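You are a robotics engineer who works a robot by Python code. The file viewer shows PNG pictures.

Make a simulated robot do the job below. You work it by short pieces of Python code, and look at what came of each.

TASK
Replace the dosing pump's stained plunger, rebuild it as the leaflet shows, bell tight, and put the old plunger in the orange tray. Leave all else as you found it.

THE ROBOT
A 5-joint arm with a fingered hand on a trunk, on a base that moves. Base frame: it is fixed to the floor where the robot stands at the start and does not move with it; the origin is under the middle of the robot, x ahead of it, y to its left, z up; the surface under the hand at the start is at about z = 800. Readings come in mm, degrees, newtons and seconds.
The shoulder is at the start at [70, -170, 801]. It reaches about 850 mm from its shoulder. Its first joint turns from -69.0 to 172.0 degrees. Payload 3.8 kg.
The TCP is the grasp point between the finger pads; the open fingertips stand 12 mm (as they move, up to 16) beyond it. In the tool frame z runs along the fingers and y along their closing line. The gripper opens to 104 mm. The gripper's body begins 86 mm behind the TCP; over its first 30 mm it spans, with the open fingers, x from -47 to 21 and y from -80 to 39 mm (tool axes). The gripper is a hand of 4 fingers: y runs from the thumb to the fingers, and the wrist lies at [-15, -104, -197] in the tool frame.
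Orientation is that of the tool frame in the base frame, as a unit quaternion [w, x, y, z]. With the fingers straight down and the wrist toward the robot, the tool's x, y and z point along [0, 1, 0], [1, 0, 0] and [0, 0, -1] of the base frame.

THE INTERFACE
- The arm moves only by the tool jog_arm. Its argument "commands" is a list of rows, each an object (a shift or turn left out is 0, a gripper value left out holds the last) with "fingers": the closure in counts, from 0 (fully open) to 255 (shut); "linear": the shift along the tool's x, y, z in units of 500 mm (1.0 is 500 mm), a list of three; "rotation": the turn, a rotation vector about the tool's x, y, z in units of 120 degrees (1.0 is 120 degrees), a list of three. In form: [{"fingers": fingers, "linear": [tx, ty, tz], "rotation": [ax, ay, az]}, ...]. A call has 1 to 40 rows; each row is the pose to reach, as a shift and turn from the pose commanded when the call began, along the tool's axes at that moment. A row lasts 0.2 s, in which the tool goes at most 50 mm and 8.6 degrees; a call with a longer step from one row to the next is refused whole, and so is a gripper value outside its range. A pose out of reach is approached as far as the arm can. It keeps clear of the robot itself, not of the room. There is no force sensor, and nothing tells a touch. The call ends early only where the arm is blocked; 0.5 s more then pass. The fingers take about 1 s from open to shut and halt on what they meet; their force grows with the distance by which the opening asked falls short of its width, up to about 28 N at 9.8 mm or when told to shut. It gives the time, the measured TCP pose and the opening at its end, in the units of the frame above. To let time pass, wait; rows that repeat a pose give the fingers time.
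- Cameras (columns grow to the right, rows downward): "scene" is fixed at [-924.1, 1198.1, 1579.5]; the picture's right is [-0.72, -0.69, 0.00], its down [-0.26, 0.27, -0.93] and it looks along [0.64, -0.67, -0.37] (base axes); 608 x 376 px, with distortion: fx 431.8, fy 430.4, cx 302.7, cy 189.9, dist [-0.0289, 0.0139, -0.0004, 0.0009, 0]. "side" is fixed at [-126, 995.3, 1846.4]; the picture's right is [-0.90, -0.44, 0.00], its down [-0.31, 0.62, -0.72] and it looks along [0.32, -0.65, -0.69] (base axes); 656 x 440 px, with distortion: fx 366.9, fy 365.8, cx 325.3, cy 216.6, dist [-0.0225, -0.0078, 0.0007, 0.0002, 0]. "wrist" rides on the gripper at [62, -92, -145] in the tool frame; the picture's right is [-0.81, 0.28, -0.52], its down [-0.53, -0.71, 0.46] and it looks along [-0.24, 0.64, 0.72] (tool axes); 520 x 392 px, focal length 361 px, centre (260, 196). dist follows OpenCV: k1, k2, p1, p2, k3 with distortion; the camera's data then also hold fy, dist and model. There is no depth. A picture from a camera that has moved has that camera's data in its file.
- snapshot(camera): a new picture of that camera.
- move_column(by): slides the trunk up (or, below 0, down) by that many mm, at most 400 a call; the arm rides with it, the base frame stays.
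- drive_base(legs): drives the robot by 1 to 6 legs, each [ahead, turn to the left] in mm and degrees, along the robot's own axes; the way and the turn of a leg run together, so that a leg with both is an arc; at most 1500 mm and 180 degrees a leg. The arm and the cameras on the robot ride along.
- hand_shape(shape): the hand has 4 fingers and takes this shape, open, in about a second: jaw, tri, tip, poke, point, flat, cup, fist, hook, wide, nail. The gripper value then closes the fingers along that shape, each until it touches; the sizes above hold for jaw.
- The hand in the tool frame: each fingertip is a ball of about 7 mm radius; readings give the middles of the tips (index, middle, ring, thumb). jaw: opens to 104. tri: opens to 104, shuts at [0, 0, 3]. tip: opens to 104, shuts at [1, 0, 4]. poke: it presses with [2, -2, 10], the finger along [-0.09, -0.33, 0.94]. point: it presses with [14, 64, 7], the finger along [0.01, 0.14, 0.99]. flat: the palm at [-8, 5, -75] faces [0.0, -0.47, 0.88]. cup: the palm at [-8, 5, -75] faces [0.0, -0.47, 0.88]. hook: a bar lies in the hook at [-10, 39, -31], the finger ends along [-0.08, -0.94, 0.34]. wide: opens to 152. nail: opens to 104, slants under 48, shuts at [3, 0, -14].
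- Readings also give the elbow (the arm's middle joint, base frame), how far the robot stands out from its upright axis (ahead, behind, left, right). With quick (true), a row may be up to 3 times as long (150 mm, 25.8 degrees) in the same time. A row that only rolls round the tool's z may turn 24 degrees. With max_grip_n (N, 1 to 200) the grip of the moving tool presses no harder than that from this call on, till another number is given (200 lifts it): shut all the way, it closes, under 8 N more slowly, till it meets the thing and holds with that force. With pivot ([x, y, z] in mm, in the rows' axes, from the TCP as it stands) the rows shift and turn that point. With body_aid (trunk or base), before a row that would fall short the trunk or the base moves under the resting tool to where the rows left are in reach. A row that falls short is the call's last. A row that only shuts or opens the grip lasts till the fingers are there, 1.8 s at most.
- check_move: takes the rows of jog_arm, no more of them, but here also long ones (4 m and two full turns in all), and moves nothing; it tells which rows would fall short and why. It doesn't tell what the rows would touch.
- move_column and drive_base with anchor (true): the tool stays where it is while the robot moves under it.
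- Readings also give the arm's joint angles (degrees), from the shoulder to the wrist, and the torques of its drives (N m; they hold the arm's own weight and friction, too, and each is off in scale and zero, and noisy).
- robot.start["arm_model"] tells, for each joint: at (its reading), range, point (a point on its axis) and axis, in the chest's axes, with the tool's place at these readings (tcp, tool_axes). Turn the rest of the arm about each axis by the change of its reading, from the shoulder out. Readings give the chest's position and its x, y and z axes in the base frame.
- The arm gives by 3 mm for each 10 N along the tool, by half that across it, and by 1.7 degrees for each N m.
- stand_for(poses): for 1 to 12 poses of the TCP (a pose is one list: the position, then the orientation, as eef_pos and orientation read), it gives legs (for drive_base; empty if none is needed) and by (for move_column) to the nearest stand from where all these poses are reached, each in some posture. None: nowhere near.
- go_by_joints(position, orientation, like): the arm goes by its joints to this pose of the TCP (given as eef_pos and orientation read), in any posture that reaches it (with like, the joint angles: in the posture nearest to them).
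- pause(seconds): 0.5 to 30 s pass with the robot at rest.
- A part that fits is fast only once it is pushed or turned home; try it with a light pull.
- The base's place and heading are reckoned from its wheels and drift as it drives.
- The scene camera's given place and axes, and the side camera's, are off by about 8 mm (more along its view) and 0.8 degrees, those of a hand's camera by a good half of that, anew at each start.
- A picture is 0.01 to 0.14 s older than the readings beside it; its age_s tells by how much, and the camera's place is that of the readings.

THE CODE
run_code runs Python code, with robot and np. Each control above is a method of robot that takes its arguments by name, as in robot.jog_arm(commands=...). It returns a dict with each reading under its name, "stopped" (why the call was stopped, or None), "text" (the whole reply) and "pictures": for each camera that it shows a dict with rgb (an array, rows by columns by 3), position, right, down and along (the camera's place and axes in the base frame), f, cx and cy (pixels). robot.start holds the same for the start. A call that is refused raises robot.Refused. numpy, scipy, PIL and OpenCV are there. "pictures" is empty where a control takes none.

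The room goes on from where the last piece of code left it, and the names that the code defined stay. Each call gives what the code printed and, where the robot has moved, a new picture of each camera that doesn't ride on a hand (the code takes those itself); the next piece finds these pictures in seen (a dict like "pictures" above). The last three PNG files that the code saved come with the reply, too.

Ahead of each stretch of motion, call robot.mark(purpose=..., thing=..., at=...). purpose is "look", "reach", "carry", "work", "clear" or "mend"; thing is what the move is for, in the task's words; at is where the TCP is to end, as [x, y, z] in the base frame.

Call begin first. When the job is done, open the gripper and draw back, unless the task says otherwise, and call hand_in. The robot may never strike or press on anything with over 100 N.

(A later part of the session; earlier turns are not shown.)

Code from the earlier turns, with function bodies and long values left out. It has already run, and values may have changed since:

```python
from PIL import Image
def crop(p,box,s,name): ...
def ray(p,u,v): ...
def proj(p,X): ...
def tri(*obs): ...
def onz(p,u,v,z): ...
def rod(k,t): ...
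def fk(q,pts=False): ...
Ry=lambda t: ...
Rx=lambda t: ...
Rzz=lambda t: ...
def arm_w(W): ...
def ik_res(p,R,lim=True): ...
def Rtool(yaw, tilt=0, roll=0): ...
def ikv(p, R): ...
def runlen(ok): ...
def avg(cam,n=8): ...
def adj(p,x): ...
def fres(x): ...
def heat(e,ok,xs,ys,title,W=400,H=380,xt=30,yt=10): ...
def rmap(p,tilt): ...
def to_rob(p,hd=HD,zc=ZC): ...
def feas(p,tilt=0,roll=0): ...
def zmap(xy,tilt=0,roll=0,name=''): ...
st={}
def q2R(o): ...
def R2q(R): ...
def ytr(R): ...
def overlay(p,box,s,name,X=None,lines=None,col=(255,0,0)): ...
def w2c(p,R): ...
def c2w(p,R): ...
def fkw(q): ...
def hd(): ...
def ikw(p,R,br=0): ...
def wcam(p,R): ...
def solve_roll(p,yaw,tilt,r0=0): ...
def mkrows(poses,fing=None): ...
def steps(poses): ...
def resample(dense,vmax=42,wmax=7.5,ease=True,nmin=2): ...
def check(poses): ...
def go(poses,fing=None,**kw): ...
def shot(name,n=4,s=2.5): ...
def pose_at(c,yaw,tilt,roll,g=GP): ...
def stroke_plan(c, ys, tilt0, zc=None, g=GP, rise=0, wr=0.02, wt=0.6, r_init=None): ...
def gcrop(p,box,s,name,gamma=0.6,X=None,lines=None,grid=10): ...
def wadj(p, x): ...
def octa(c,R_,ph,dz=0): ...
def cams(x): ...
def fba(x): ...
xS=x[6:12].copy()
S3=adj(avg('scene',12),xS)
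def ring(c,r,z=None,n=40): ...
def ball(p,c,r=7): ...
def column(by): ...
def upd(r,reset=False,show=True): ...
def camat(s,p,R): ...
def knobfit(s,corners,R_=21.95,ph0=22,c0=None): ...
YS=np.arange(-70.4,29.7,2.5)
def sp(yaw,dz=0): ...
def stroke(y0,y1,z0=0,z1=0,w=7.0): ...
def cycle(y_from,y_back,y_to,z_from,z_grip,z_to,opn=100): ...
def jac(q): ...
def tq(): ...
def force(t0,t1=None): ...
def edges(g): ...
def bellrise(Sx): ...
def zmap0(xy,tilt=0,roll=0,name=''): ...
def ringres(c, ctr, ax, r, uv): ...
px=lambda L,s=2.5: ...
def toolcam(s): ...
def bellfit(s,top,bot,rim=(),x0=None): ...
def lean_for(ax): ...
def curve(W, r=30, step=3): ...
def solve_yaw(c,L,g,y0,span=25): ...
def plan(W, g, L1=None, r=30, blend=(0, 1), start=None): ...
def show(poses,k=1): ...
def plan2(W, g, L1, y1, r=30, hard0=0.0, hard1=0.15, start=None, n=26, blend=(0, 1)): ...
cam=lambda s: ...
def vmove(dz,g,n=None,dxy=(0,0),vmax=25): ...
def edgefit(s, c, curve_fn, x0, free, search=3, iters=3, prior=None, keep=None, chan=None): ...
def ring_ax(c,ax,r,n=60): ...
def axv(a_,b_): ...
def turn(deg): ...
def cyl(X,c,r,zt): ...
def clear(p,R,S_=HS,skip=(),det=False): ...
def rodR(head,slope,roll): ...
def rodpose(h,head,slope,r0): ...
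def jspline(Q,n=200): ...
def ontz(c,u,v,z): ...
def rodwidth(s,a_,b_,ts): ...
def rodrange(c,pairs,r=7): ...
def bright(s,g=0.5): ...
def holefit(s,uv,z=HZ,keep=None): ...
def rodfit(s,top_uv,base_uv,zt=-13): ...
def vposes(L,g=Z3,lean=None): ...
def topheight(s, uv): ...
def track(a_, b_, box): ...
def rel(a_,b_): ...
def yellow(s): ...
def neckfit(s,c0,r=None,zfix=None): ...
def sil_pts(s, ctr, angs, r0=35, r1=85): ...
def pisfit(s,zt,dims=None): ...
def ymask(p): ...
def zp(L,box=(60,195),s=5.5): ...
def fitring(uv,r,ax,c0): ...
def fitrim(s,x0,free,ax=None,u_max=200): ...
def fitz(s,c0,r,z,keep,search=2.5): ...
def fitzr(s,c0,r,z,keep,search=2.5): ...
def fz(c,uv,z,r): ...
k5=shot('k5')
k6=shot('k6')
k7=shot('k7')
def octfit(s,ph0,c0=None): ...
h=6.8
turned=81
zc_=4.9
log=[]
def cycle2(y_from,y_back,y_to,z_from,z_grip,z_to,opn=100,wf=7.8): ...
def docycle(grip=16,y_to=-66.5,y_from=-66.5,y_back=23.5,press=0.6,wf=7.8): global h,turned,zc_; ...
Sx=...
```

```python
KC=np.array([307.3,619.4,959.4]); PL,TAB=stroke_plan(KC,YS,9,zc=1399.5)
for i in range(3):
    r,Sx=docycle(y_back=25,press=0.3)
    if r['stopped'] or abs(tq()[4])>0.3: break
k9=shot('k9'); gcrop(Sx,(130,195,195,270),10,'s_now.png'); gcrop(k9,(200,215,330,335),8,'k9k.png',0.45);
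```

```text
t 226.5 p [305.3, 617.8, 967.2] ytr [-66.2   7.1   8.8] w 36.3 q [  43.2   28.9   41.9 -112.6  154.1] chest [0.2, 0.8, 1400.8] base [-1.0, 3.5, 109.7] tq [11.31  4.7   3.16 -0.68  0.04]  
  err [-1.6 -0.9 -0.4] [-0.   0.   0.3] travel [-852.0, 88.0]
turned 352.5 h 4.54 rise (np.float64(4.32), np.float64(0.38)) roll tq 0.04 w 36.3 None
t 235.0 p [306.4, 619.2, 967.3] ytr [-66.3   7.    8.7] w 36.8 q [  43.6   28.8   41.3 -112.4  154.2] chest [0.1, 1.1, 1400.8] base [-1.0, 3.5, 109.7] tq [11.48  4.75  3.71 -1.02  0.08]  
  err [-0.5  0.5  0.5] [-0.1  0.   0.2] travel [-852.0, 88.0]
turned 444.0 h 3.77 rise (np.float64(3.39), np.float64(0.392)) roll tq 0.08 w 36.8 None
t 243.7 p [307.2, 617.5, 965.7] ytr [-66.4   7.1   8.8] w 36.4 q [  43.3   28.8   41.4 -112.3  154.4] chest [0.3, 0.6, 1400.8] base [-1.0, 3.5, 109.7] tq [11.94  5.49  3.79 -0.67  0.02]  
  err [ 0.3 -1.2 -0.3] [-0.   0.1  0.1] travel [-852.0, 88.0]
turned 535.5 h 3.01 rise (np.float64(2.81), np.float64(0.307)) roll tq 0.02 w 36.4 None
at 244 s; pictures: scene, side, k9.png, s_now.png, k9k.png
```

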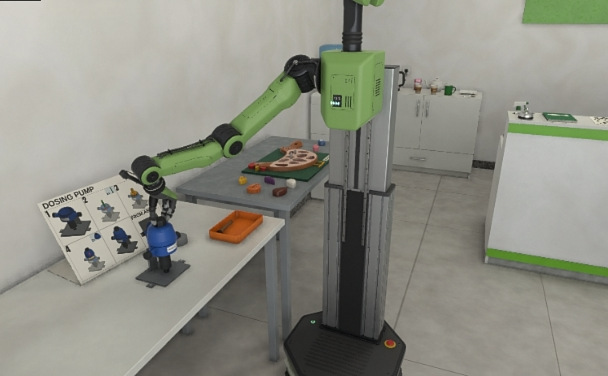

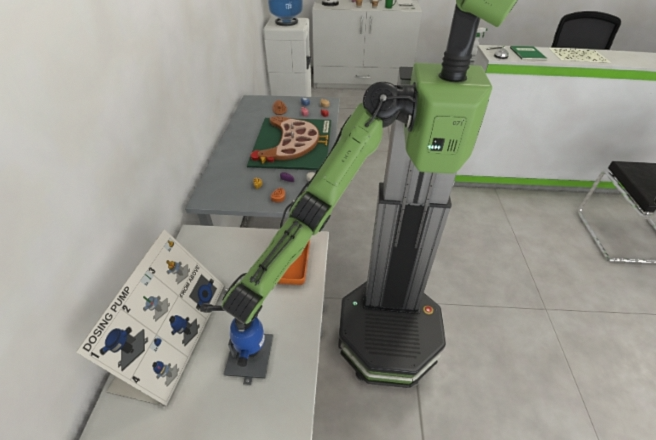

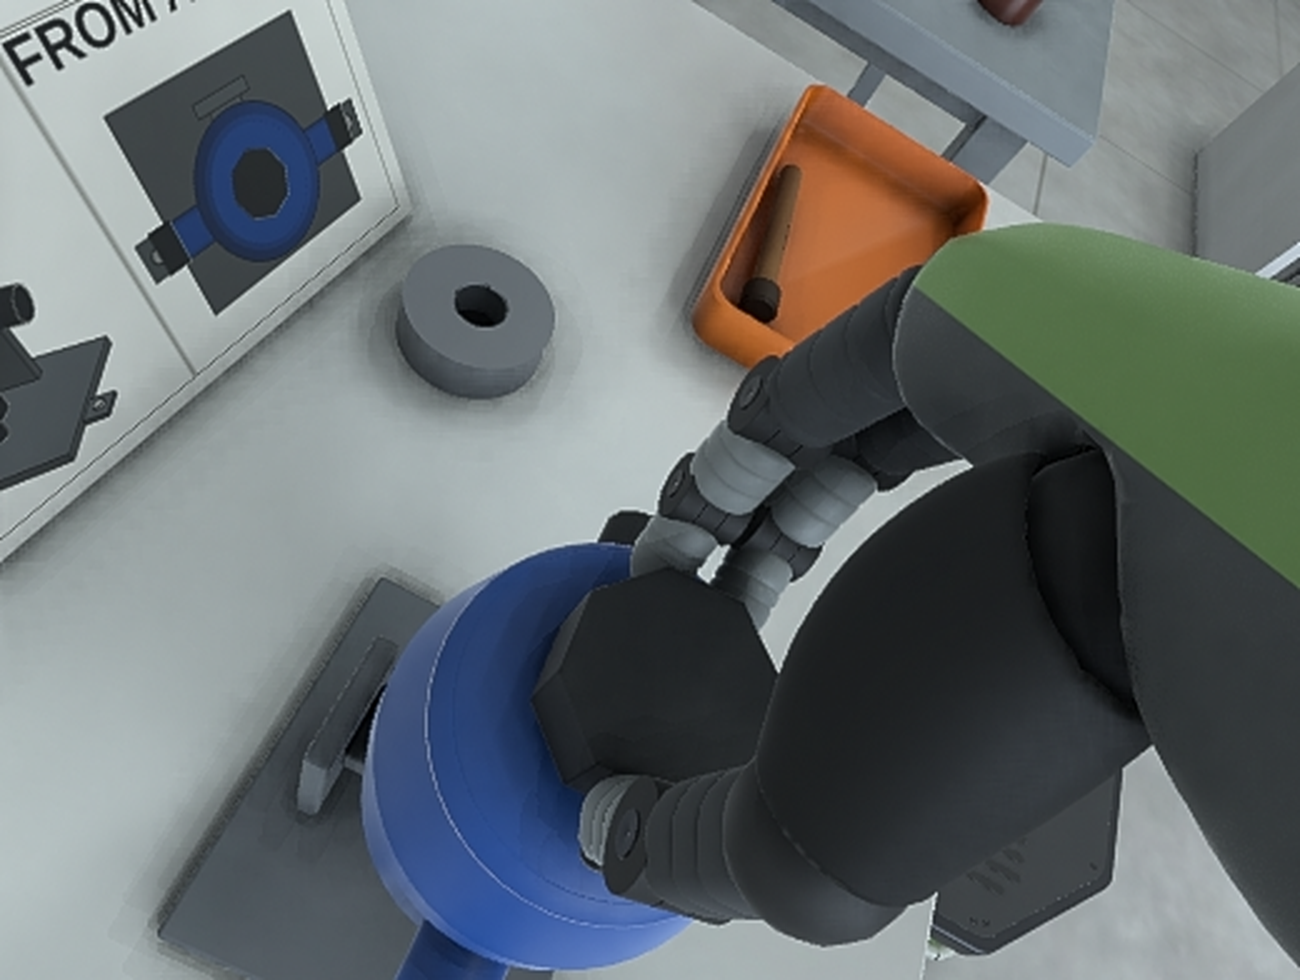

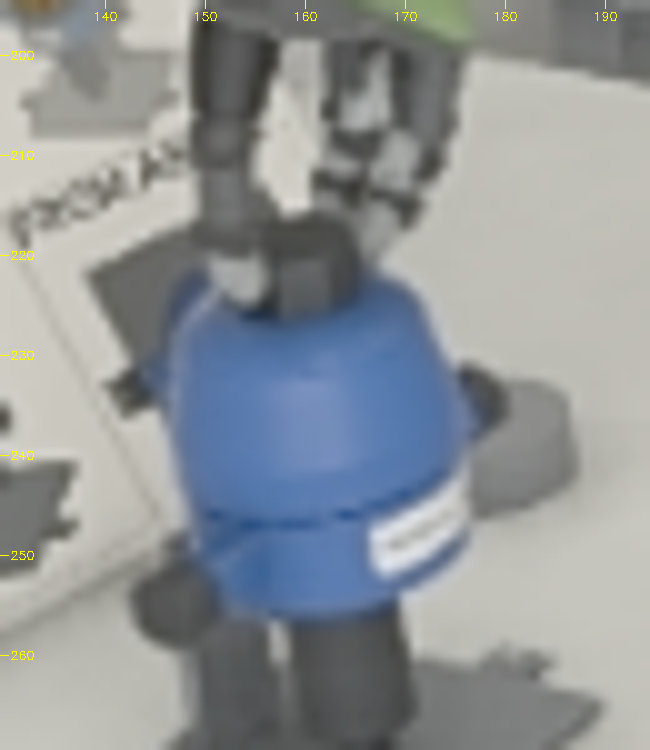

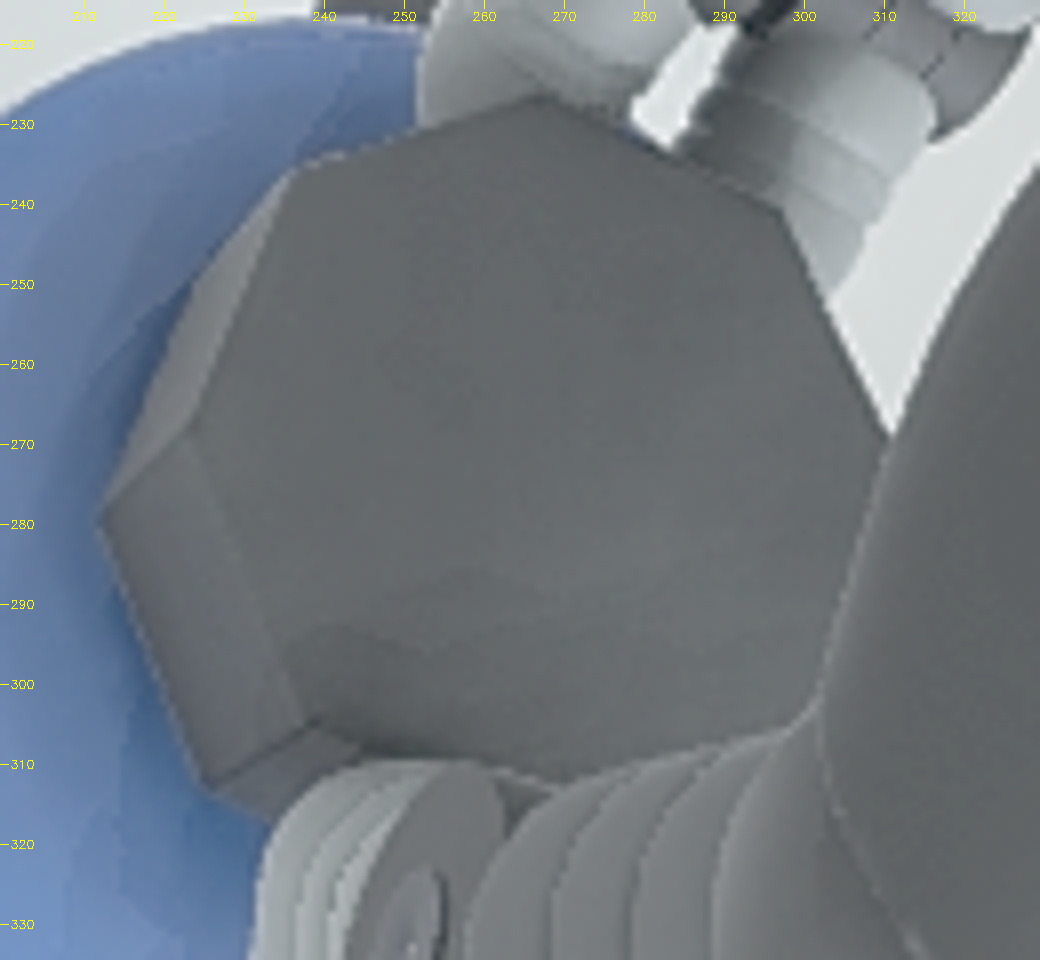

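```python
for i in range(3):
    r,Sx=docycle(y_back=25,press=0.3)
    if r['stopped'] or abs(tq()[4])>0.3: break
k10=shot('k10'); a=gcrop(Sx,(130,195,195,270),10,None); b=gcrop(S3,(130,195,195,270),10,None); Image.fromarray(np.hstack([a,b])).save('sd.png'); gcrop(k10,(200,215,330,335),8,'k10k.png',0.45);
```

```text
t 252.2 p [306.9, 617.6, 965.5] ytr [-66.2   7.1   8.8] w 35.3 q [  43.4   28.7   41.2 -112.1  154.3] chest [0.3, 0.4, 1400.8] base [-1.0, 3.5, 109.7] tq [12.25  5.    4.08 -0.57  0.04]  
  err [-0.  -1.1  0.2] [-0.   0.   0.3] travel [-852.0, 88.0]
turned 627.0 h 2.25 rise (np.float64(2.44), np.float64(0.212)) roll tq 0.04 w 35.3 None
t 260.7 p [305.5, 618.5, 964.5] ytr [-66.2   7.1   8.7] w 36.4 q [  43.3   28.7   41.2 -112.   154.2] chest [-0.7, 0.2, 1400.1] base [-1.0, 3.5, 109.7] tq [12.62  6.54  3.34 -0.76  0.06]  
  err [-1.4 -0.2 -0. ] [-0.1  0.2  0.4] travel [-852.0, 88.0]
turned 718.5 h 1.49 rise (np.float64(1.34), np.float64(0.065)) roll tq 0.06 w 36.4 None
t 268.9 p [305.9, 618.8, 964.2] ytr [-66.3   7.2   8.7] w 35.0 q [  43.6   28.7   40.6 -111.7  154.3] chest [-0.5, -0.0, 1400.1] base [-1.0, 3.5, 109.7] tq [12.97  5.97  4.49 -0.2   0.05]  
  err [-1.   0.1  0.5] [0.1 0.2 0.3] travel [-852.0, 88.0]
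turned 810.0 h 0.72 rise (np.float64(0.85), np.float64(-0.083)) roll tq 0.05 w 35.0 None
at 269 s; pictures: scene, side, k10.png, sd.png, k10k.png
```

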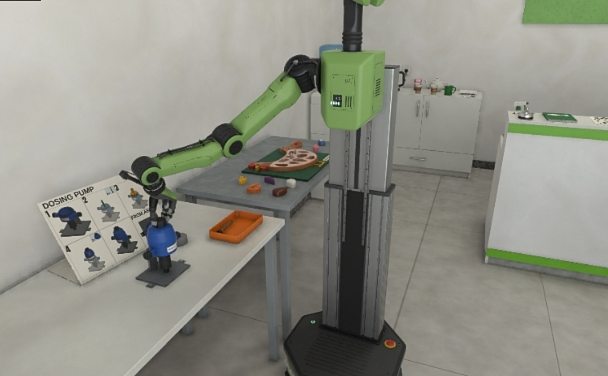

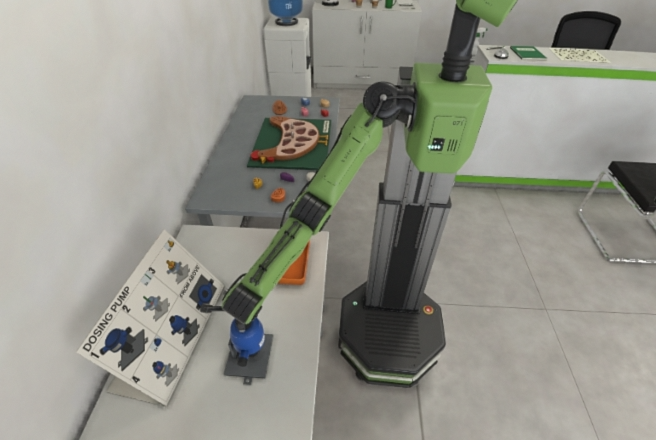

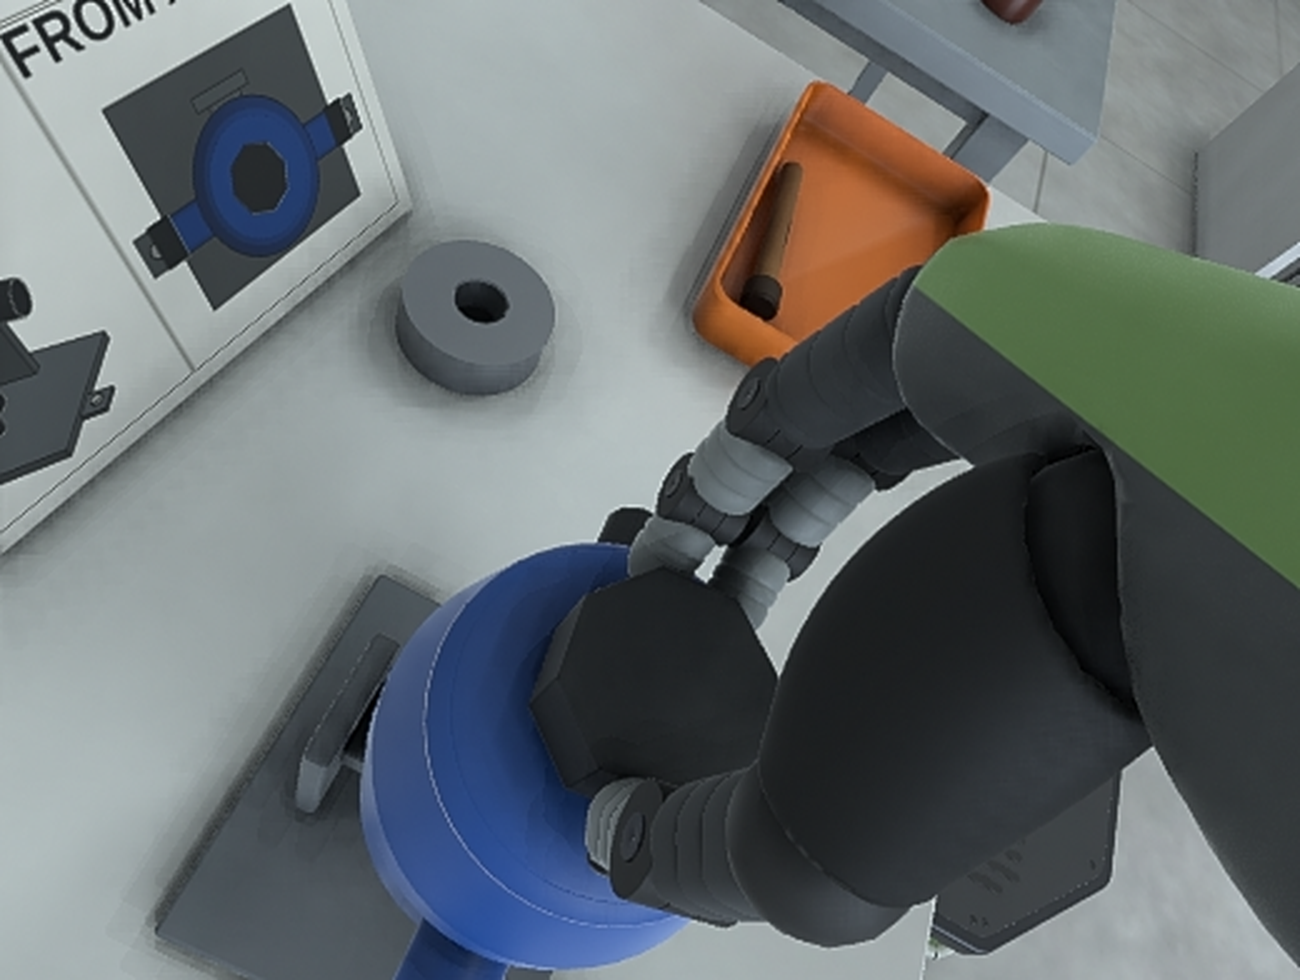

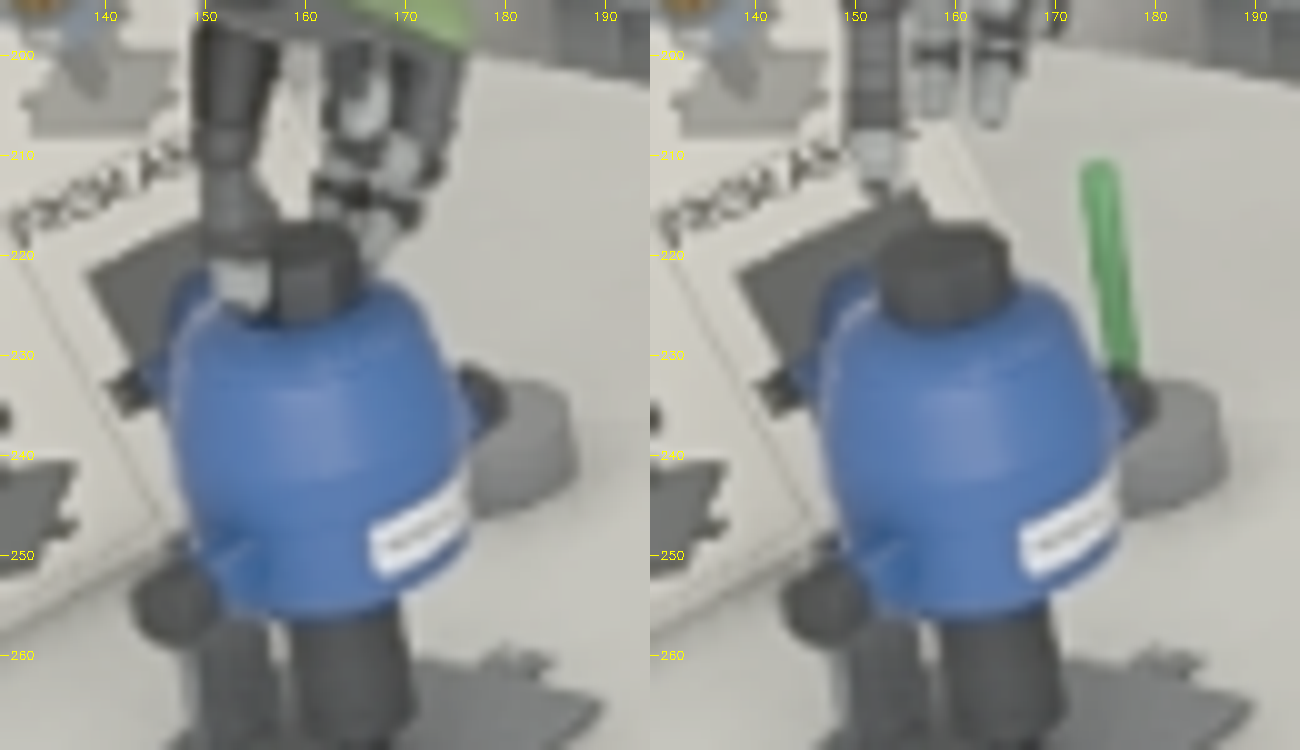

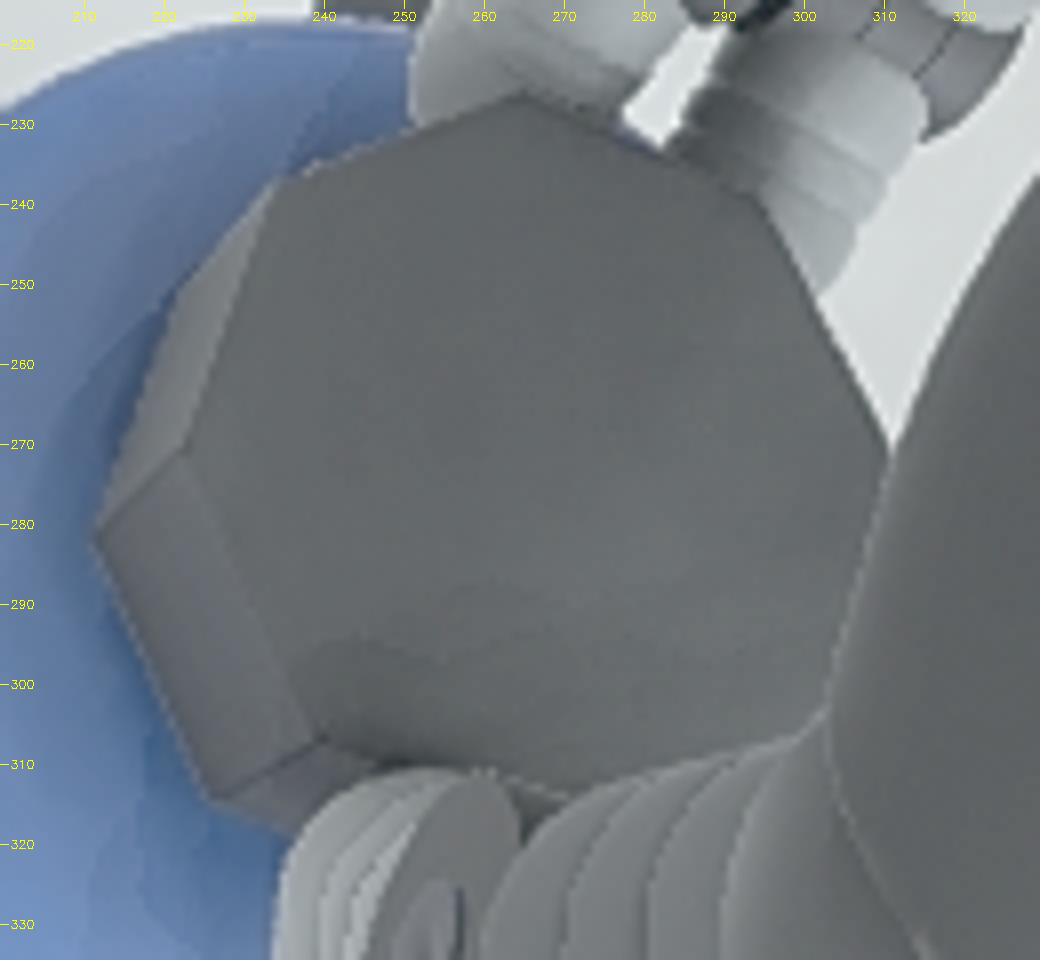

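```python
print(knobfit(k10,[(234,237.5),(264.5,226),(294.5,239.5),(222.5,270.5),(239.5,306.5)],ph0=5,c0=np.array([307,619,969.])))
r,Sx=docycle(grip=200,y_back=25.5,press=0.3,wf=7.0)
k11=shot('k11'); a=gcrop(Sx,(130,195,195,270),10,None); b=gcrop(S3,(130,195,195,270),10,None); Image.fromarray(np.hstack([a,b])).save('sd.png'); gcrop(k11,(200,215,330,335),8,'k11k.png',0.45);
```

```text
(array([306.6, 623.1, 970. ,   5.1]), array([ 3.1, -4.3, -4.9]), 0.4)
t 277.6 p [305.3, 618.1, 964.4] ytr [-66.3   7.1   8.7] w 32.0 q [  43.6   28.7   40.8 -111.8  154.1] chest [-1.0, 1.1, 1401.4] base [-1.0, 3.5, 109.7] tq [11.8   6.25  3.31 -0.94  0.33]  
  err [-1.6 -0.6  1.4] [-0.   0.2  0.2] travel [-852.0, 88.0]
turned 902.0 h 0 rise (np.float64(0.4), np.float64(-0.003)) roll tq 0.33 w 32.0 None
at 278 s; pictures: scene, side, k11.png, sd.png, k11k.png
```

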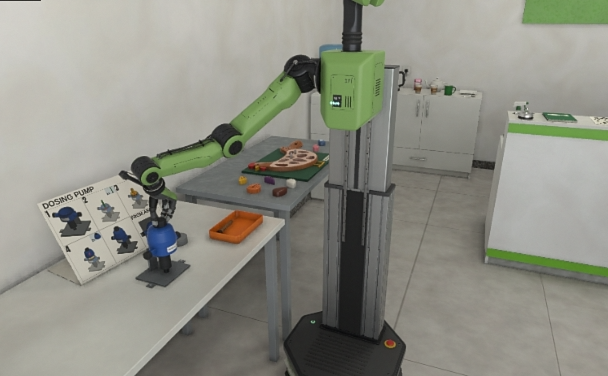

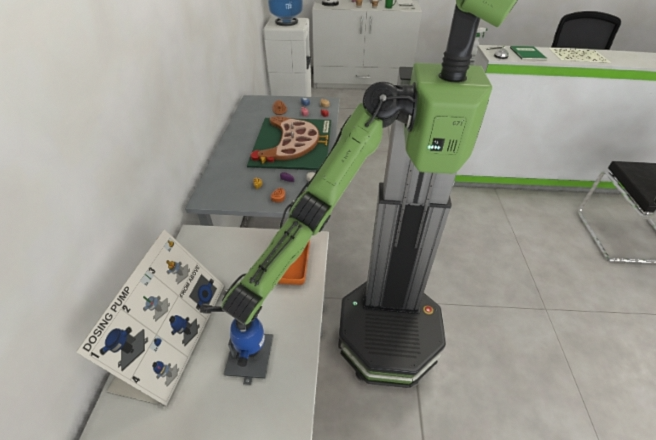

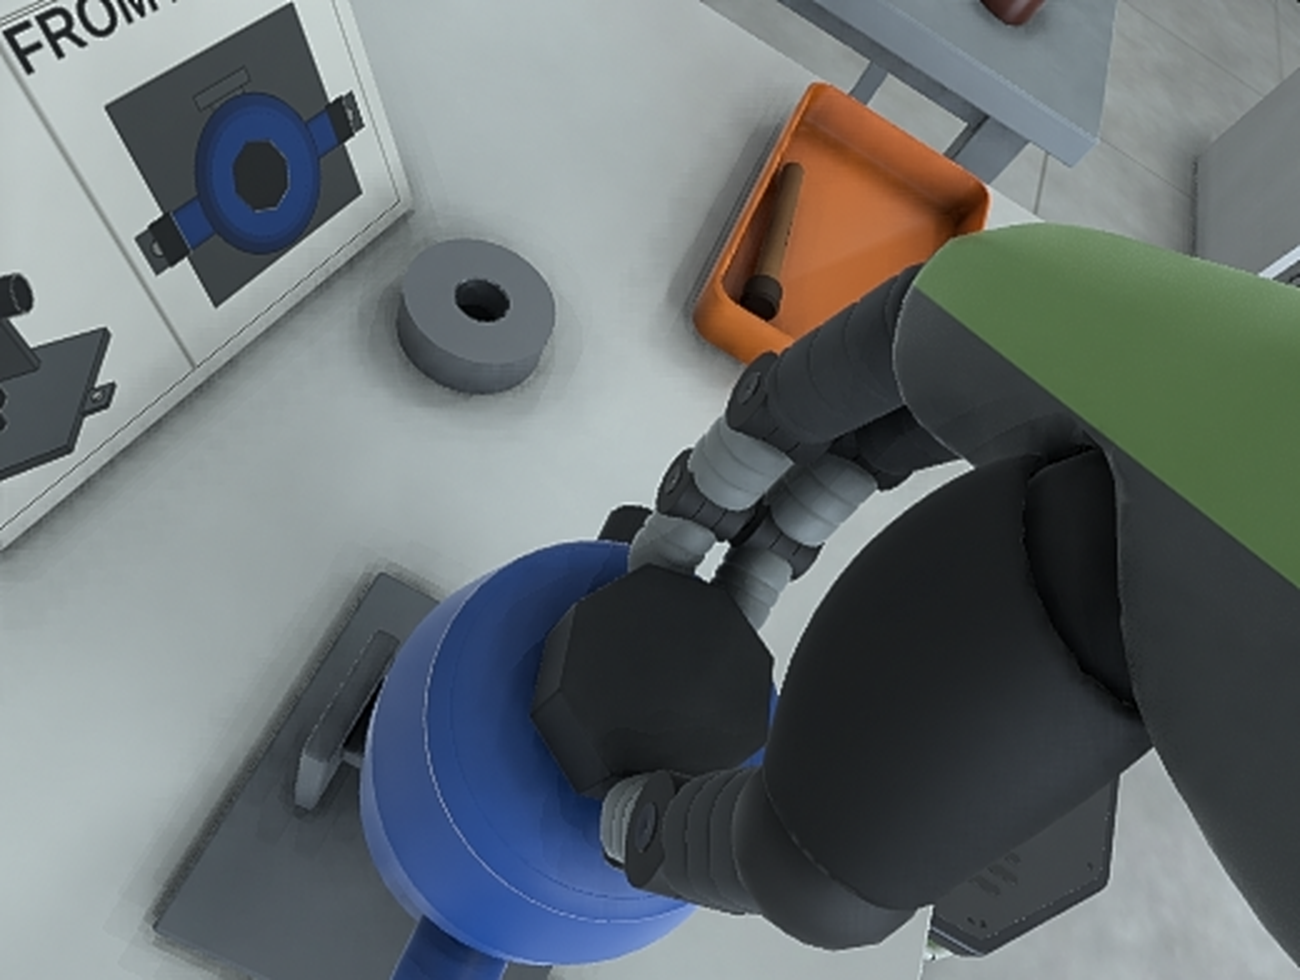

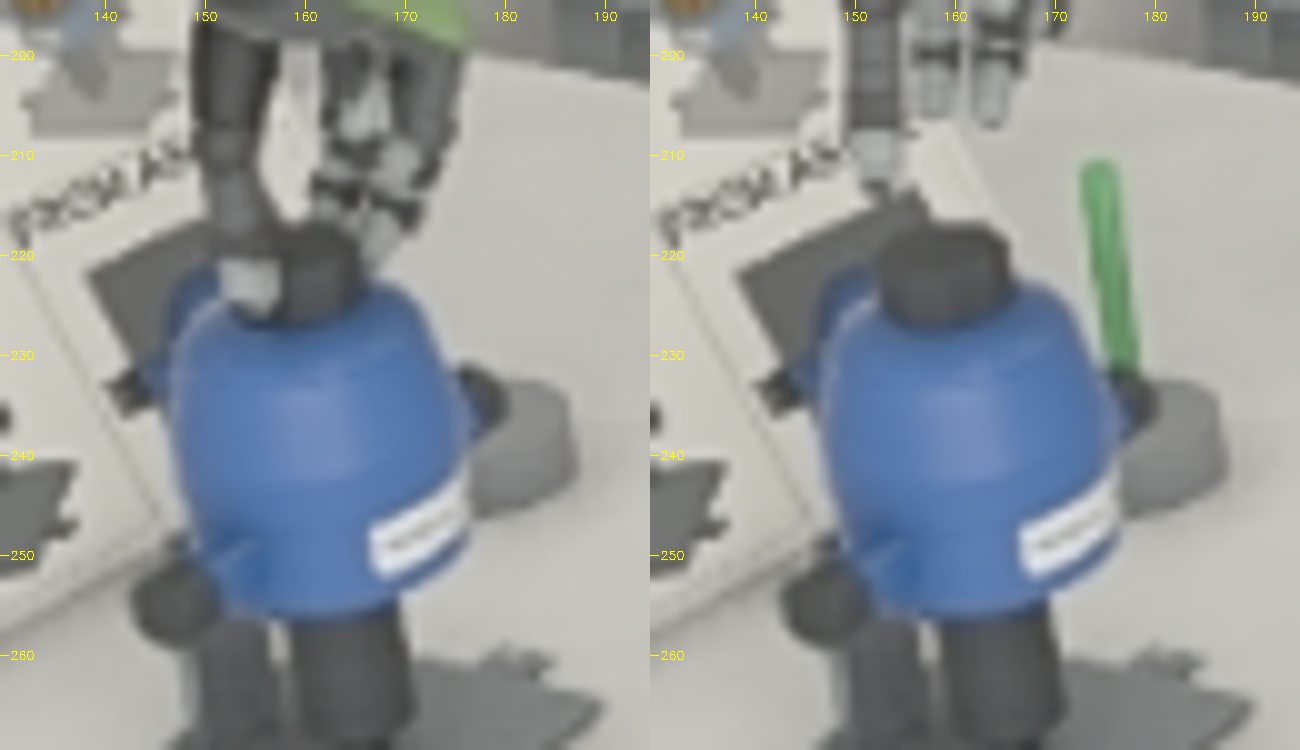

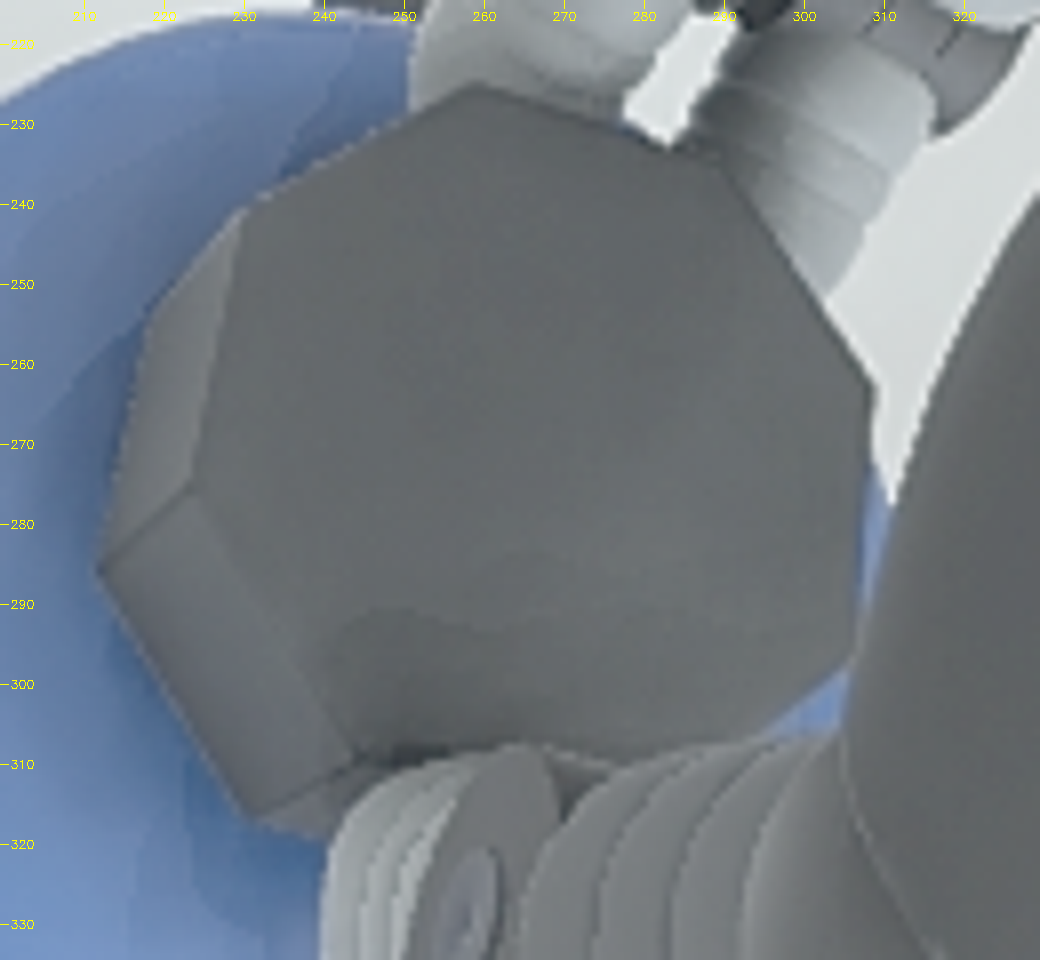

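```python
print(knobfit(k11,[(229.5,241),(259,225),(290,235),(308.5,263),(223.5,275.5),(244,309.5)],ph0=12,c0=np.array([307,619,969.])))
back=stroke(-66.5,-9,-0.3,0,7.8)
P_=[(st['pc'],st['Rc'])]+back+[back[-1]]*2; F=[100]*(1+len(back))+[125,255]
fw=stroke(-9,-30,0,-0.4,5.0)
r=go(P_+fw,F+[255]*len(fw),max_grip_n=200); print(r['grip_width'],r['fingertips'])
k12=shot('k12'); gcrop(k12,(200,215,330,335),8,'k12k.png',0.45); Sx=adj(avg('scene',8),xS); print(bellrise(Sx))
```

```text
(array([306.5, 621.7, 969.4,  12.5]), array([ 3.2, -3.5, -4.1]), 0.9)
t 283.3 p [308.9, 618.0, 963.2] ytr [-29.3   8.    1.9] w 32.0 q [  32.    31.2   60.6 -109.8  118.9] chest [-0.8, 1.1, 1401.4] base [-1.0, 3.5, 109.7] tq [10.05  5.79  3.62 -1.09  0.1 ]  
  err [ 1.2 -1.   0.2] [-0.1 -0.   0.7] travel [-852.0, 88.0]
32.0 [[8.9, 24.2, 3.7], [-8.1, 24.2, 4.0], [-24.9, -6.0, -63.2], [-3.4, -26.8, 3.3]]
(np.float64(-0.51), np.float64(-0.024))
at 283 s; pictures: scene, side, k12.png, k12k.png
```

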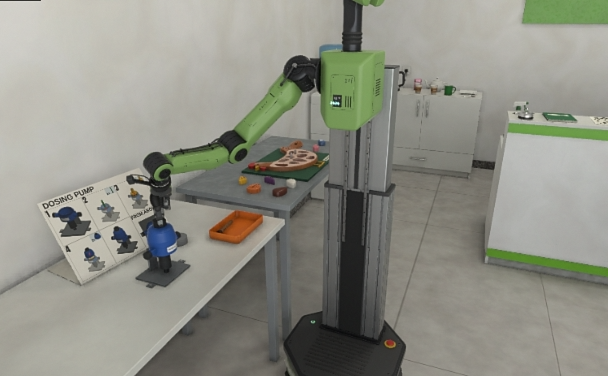

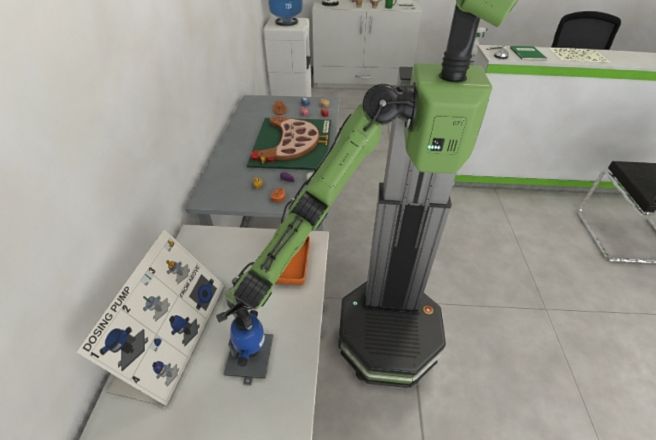

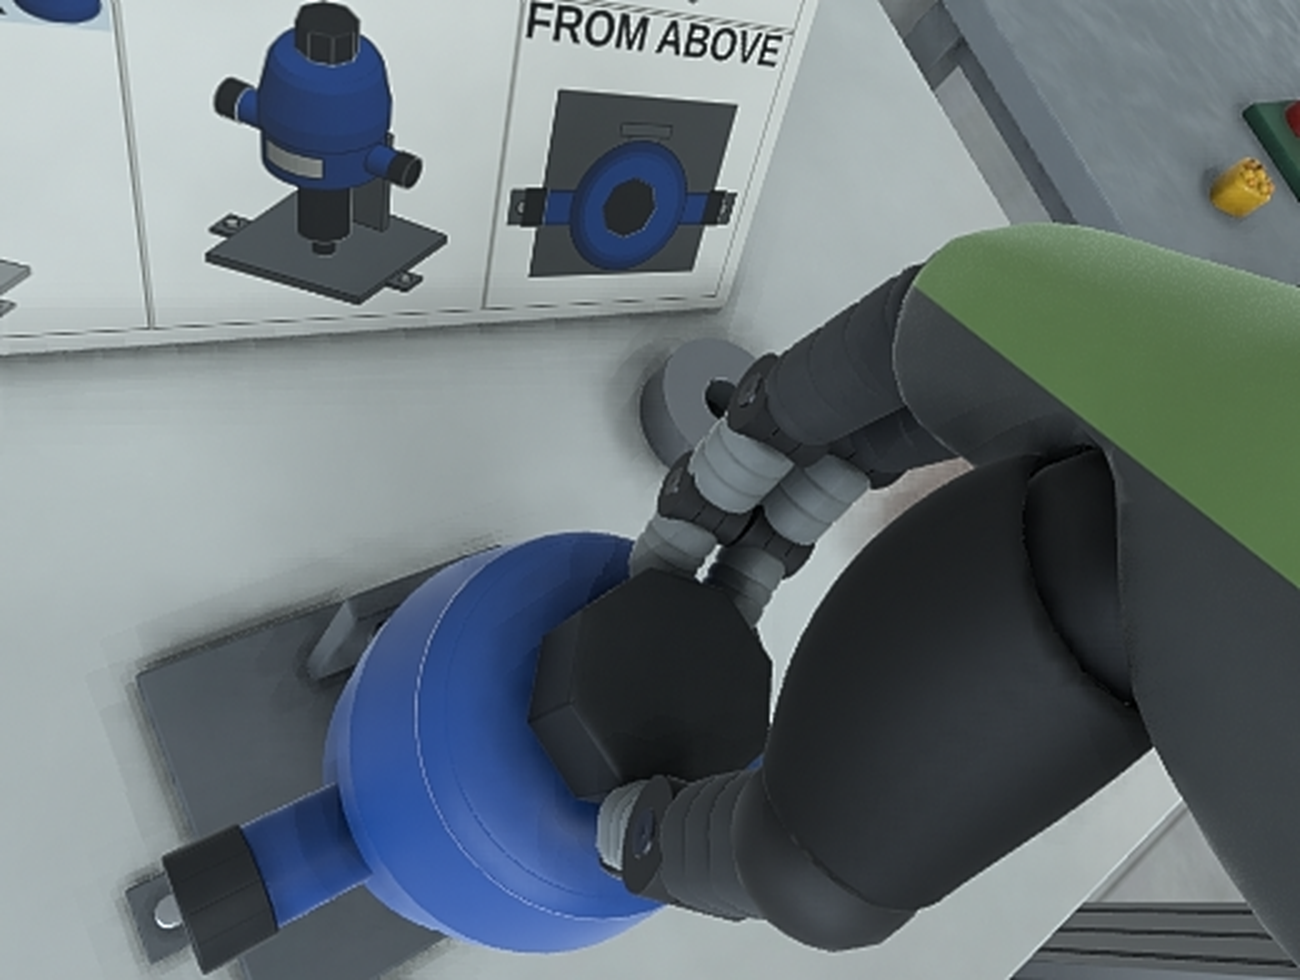

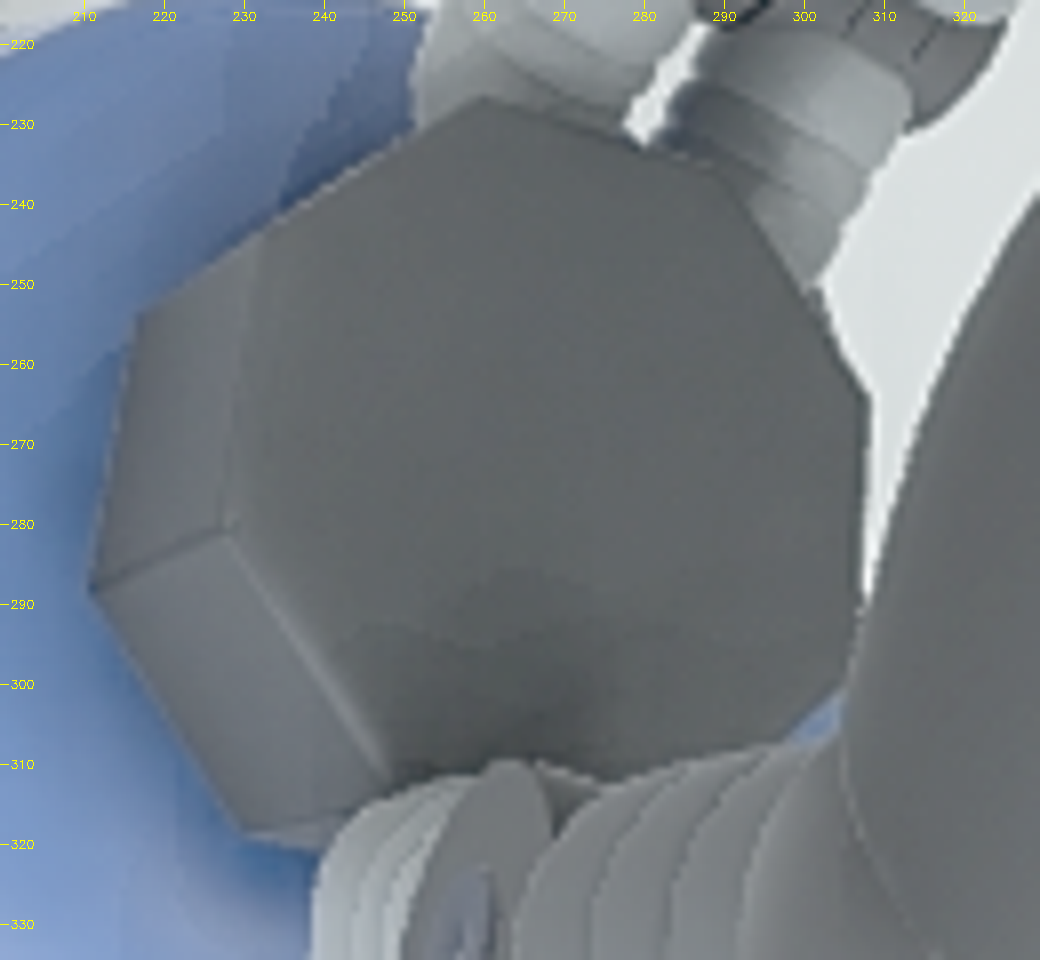

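```python
print(knobfit(k12,[(231.5,244),(260,226.5),(290,236),(308.5,264),(228,280.5)],ph0=6,c0=np.array([307,619,969.])))
fw=stroke(-30,-42,-0.4,-0.5,4.0)
r=go(fw,[255]*len(fw)); print(r['grip_width'],r['fingertips'])
k13=shot('k13'); gcrop(k13,(200,215,330,335),8,'k13k.png',0.45); Sx=adj(avg('scene',8),xS); print(bellrise(Sx))
```

```text
(array([306.5, 621.4, 968.5,   8.9]), array([ 2. , -4.4, -4.7]), 1.5)
t 284.6 p [308.4, 617.9, 963.2] ytr [-41.1   8.    4.4] w 31.8 q [  34.4   30.4   56.6 -111.4  130.7] chest [-1.0, 0.9, 1401.4] base [-1.0, 3.5, 109.7] tq [11.03  6.38  3.16 -1.07  0.24]  
  err [ 0.9 -0.9  0.4] [-0.1  0.1  0.9] travel [-852.0, 88.0]
31.8 [[8.9, 24.2, 3.7], [-8.1, 24.2, 4.0], [-24.5, -3.7, -65.8], [-3.4, -26.8, 3.3]]
(np.float64(-0.78), np.float64(-0.028))
at 285 s; pictures: scene, side, k13.png, k13k.png
```

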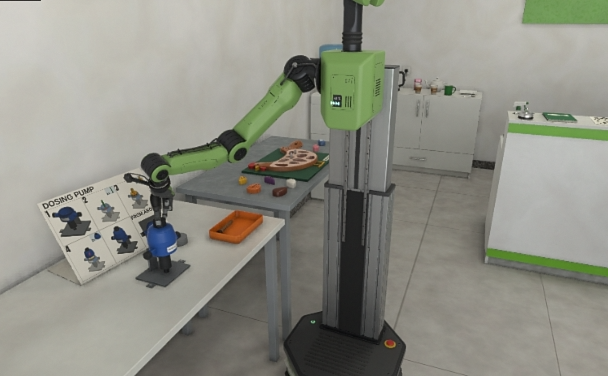

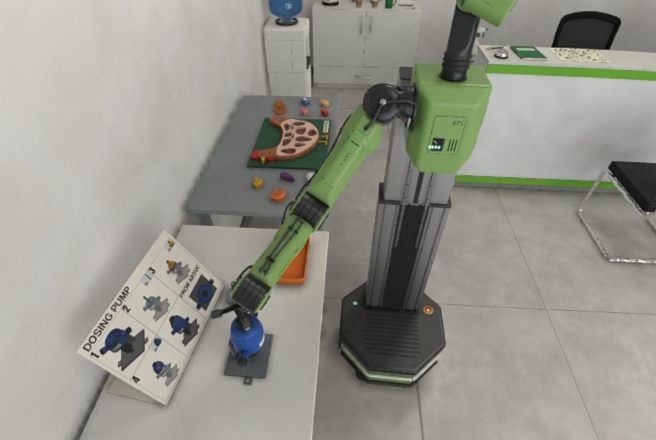

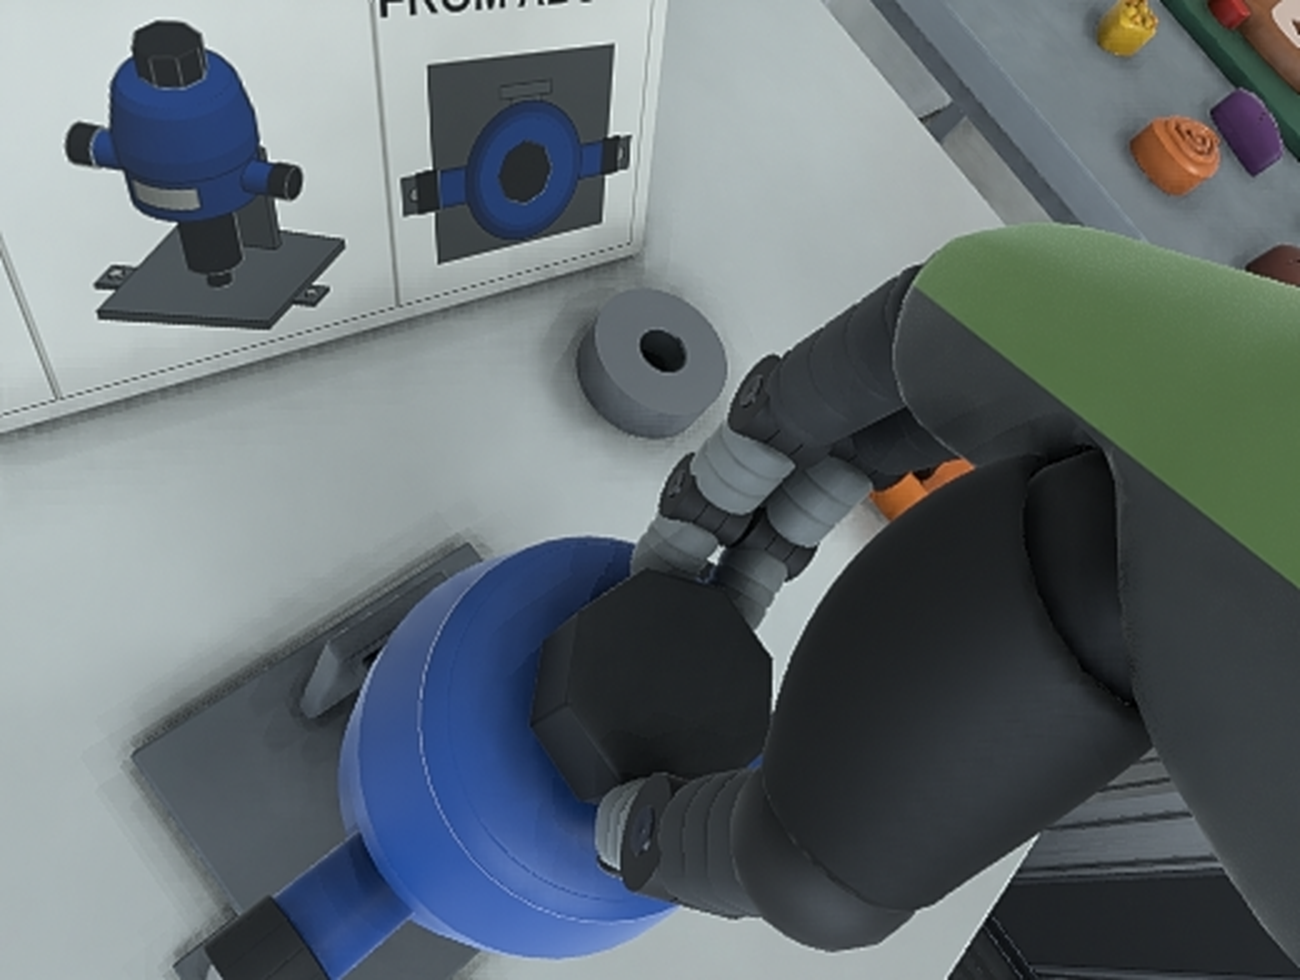

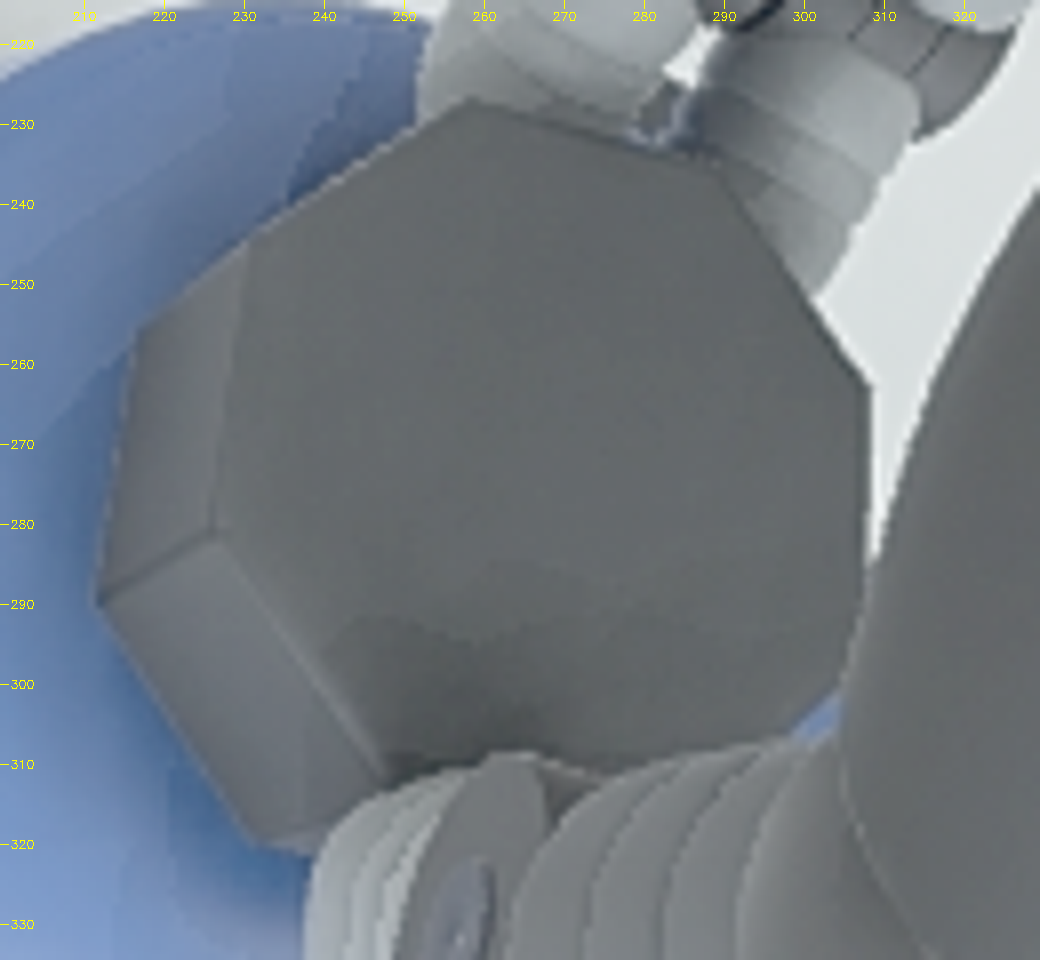

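```python
print(knobfit(k13,[(230.5,244.5),(258.5,226.5),(289,235),(308.5,263),(226,281)],ph0=-3,c0=np.array([307,619,969.])))
fw=stroke(-42,-54,-0.5,-0.6,4.0)
r=go(fw,[255]*len(fw)); print(r['grip_width'],r['fingertips'])
k14=shot('k14'); gcrop(k14,(200,215,330,335),8,'k14k.png',0.45); Sx=adj(avg('scene',8),xS); print(bellrise(Sx))
```

```text
(array([306.9, 622. , 968.9,  -2.9]), array([ 2.5, -4.6, -4.9]), 0.8)
t 285.9 p [306.4, 617.6, 964.1] ytr [-52.9   7.2   5.2] w 30.9 q [  39.1   29.5   48.6 -112.3  140.6] chest [0.1, 0.5, 1401.9] base [-1.0, 3.5, 109.7] tq [10.38  5.72  2.81 -1.05  0.61]  
  err [-0.9 -1.2  1.3] [ 0.2 -0.   1. ] travel [-852.0, 88.0]
30.9 [[8.9, 24.2, 3.7], [-8.0, 22.8, 3.9], [-24.5, -3.7, -65.8], [-3.6, -26.3, 3.2]]
(np.float64(0.39), np.float64(-0.011))
at 286 s; pictures: scene, side, k14.png, k14k.png
```

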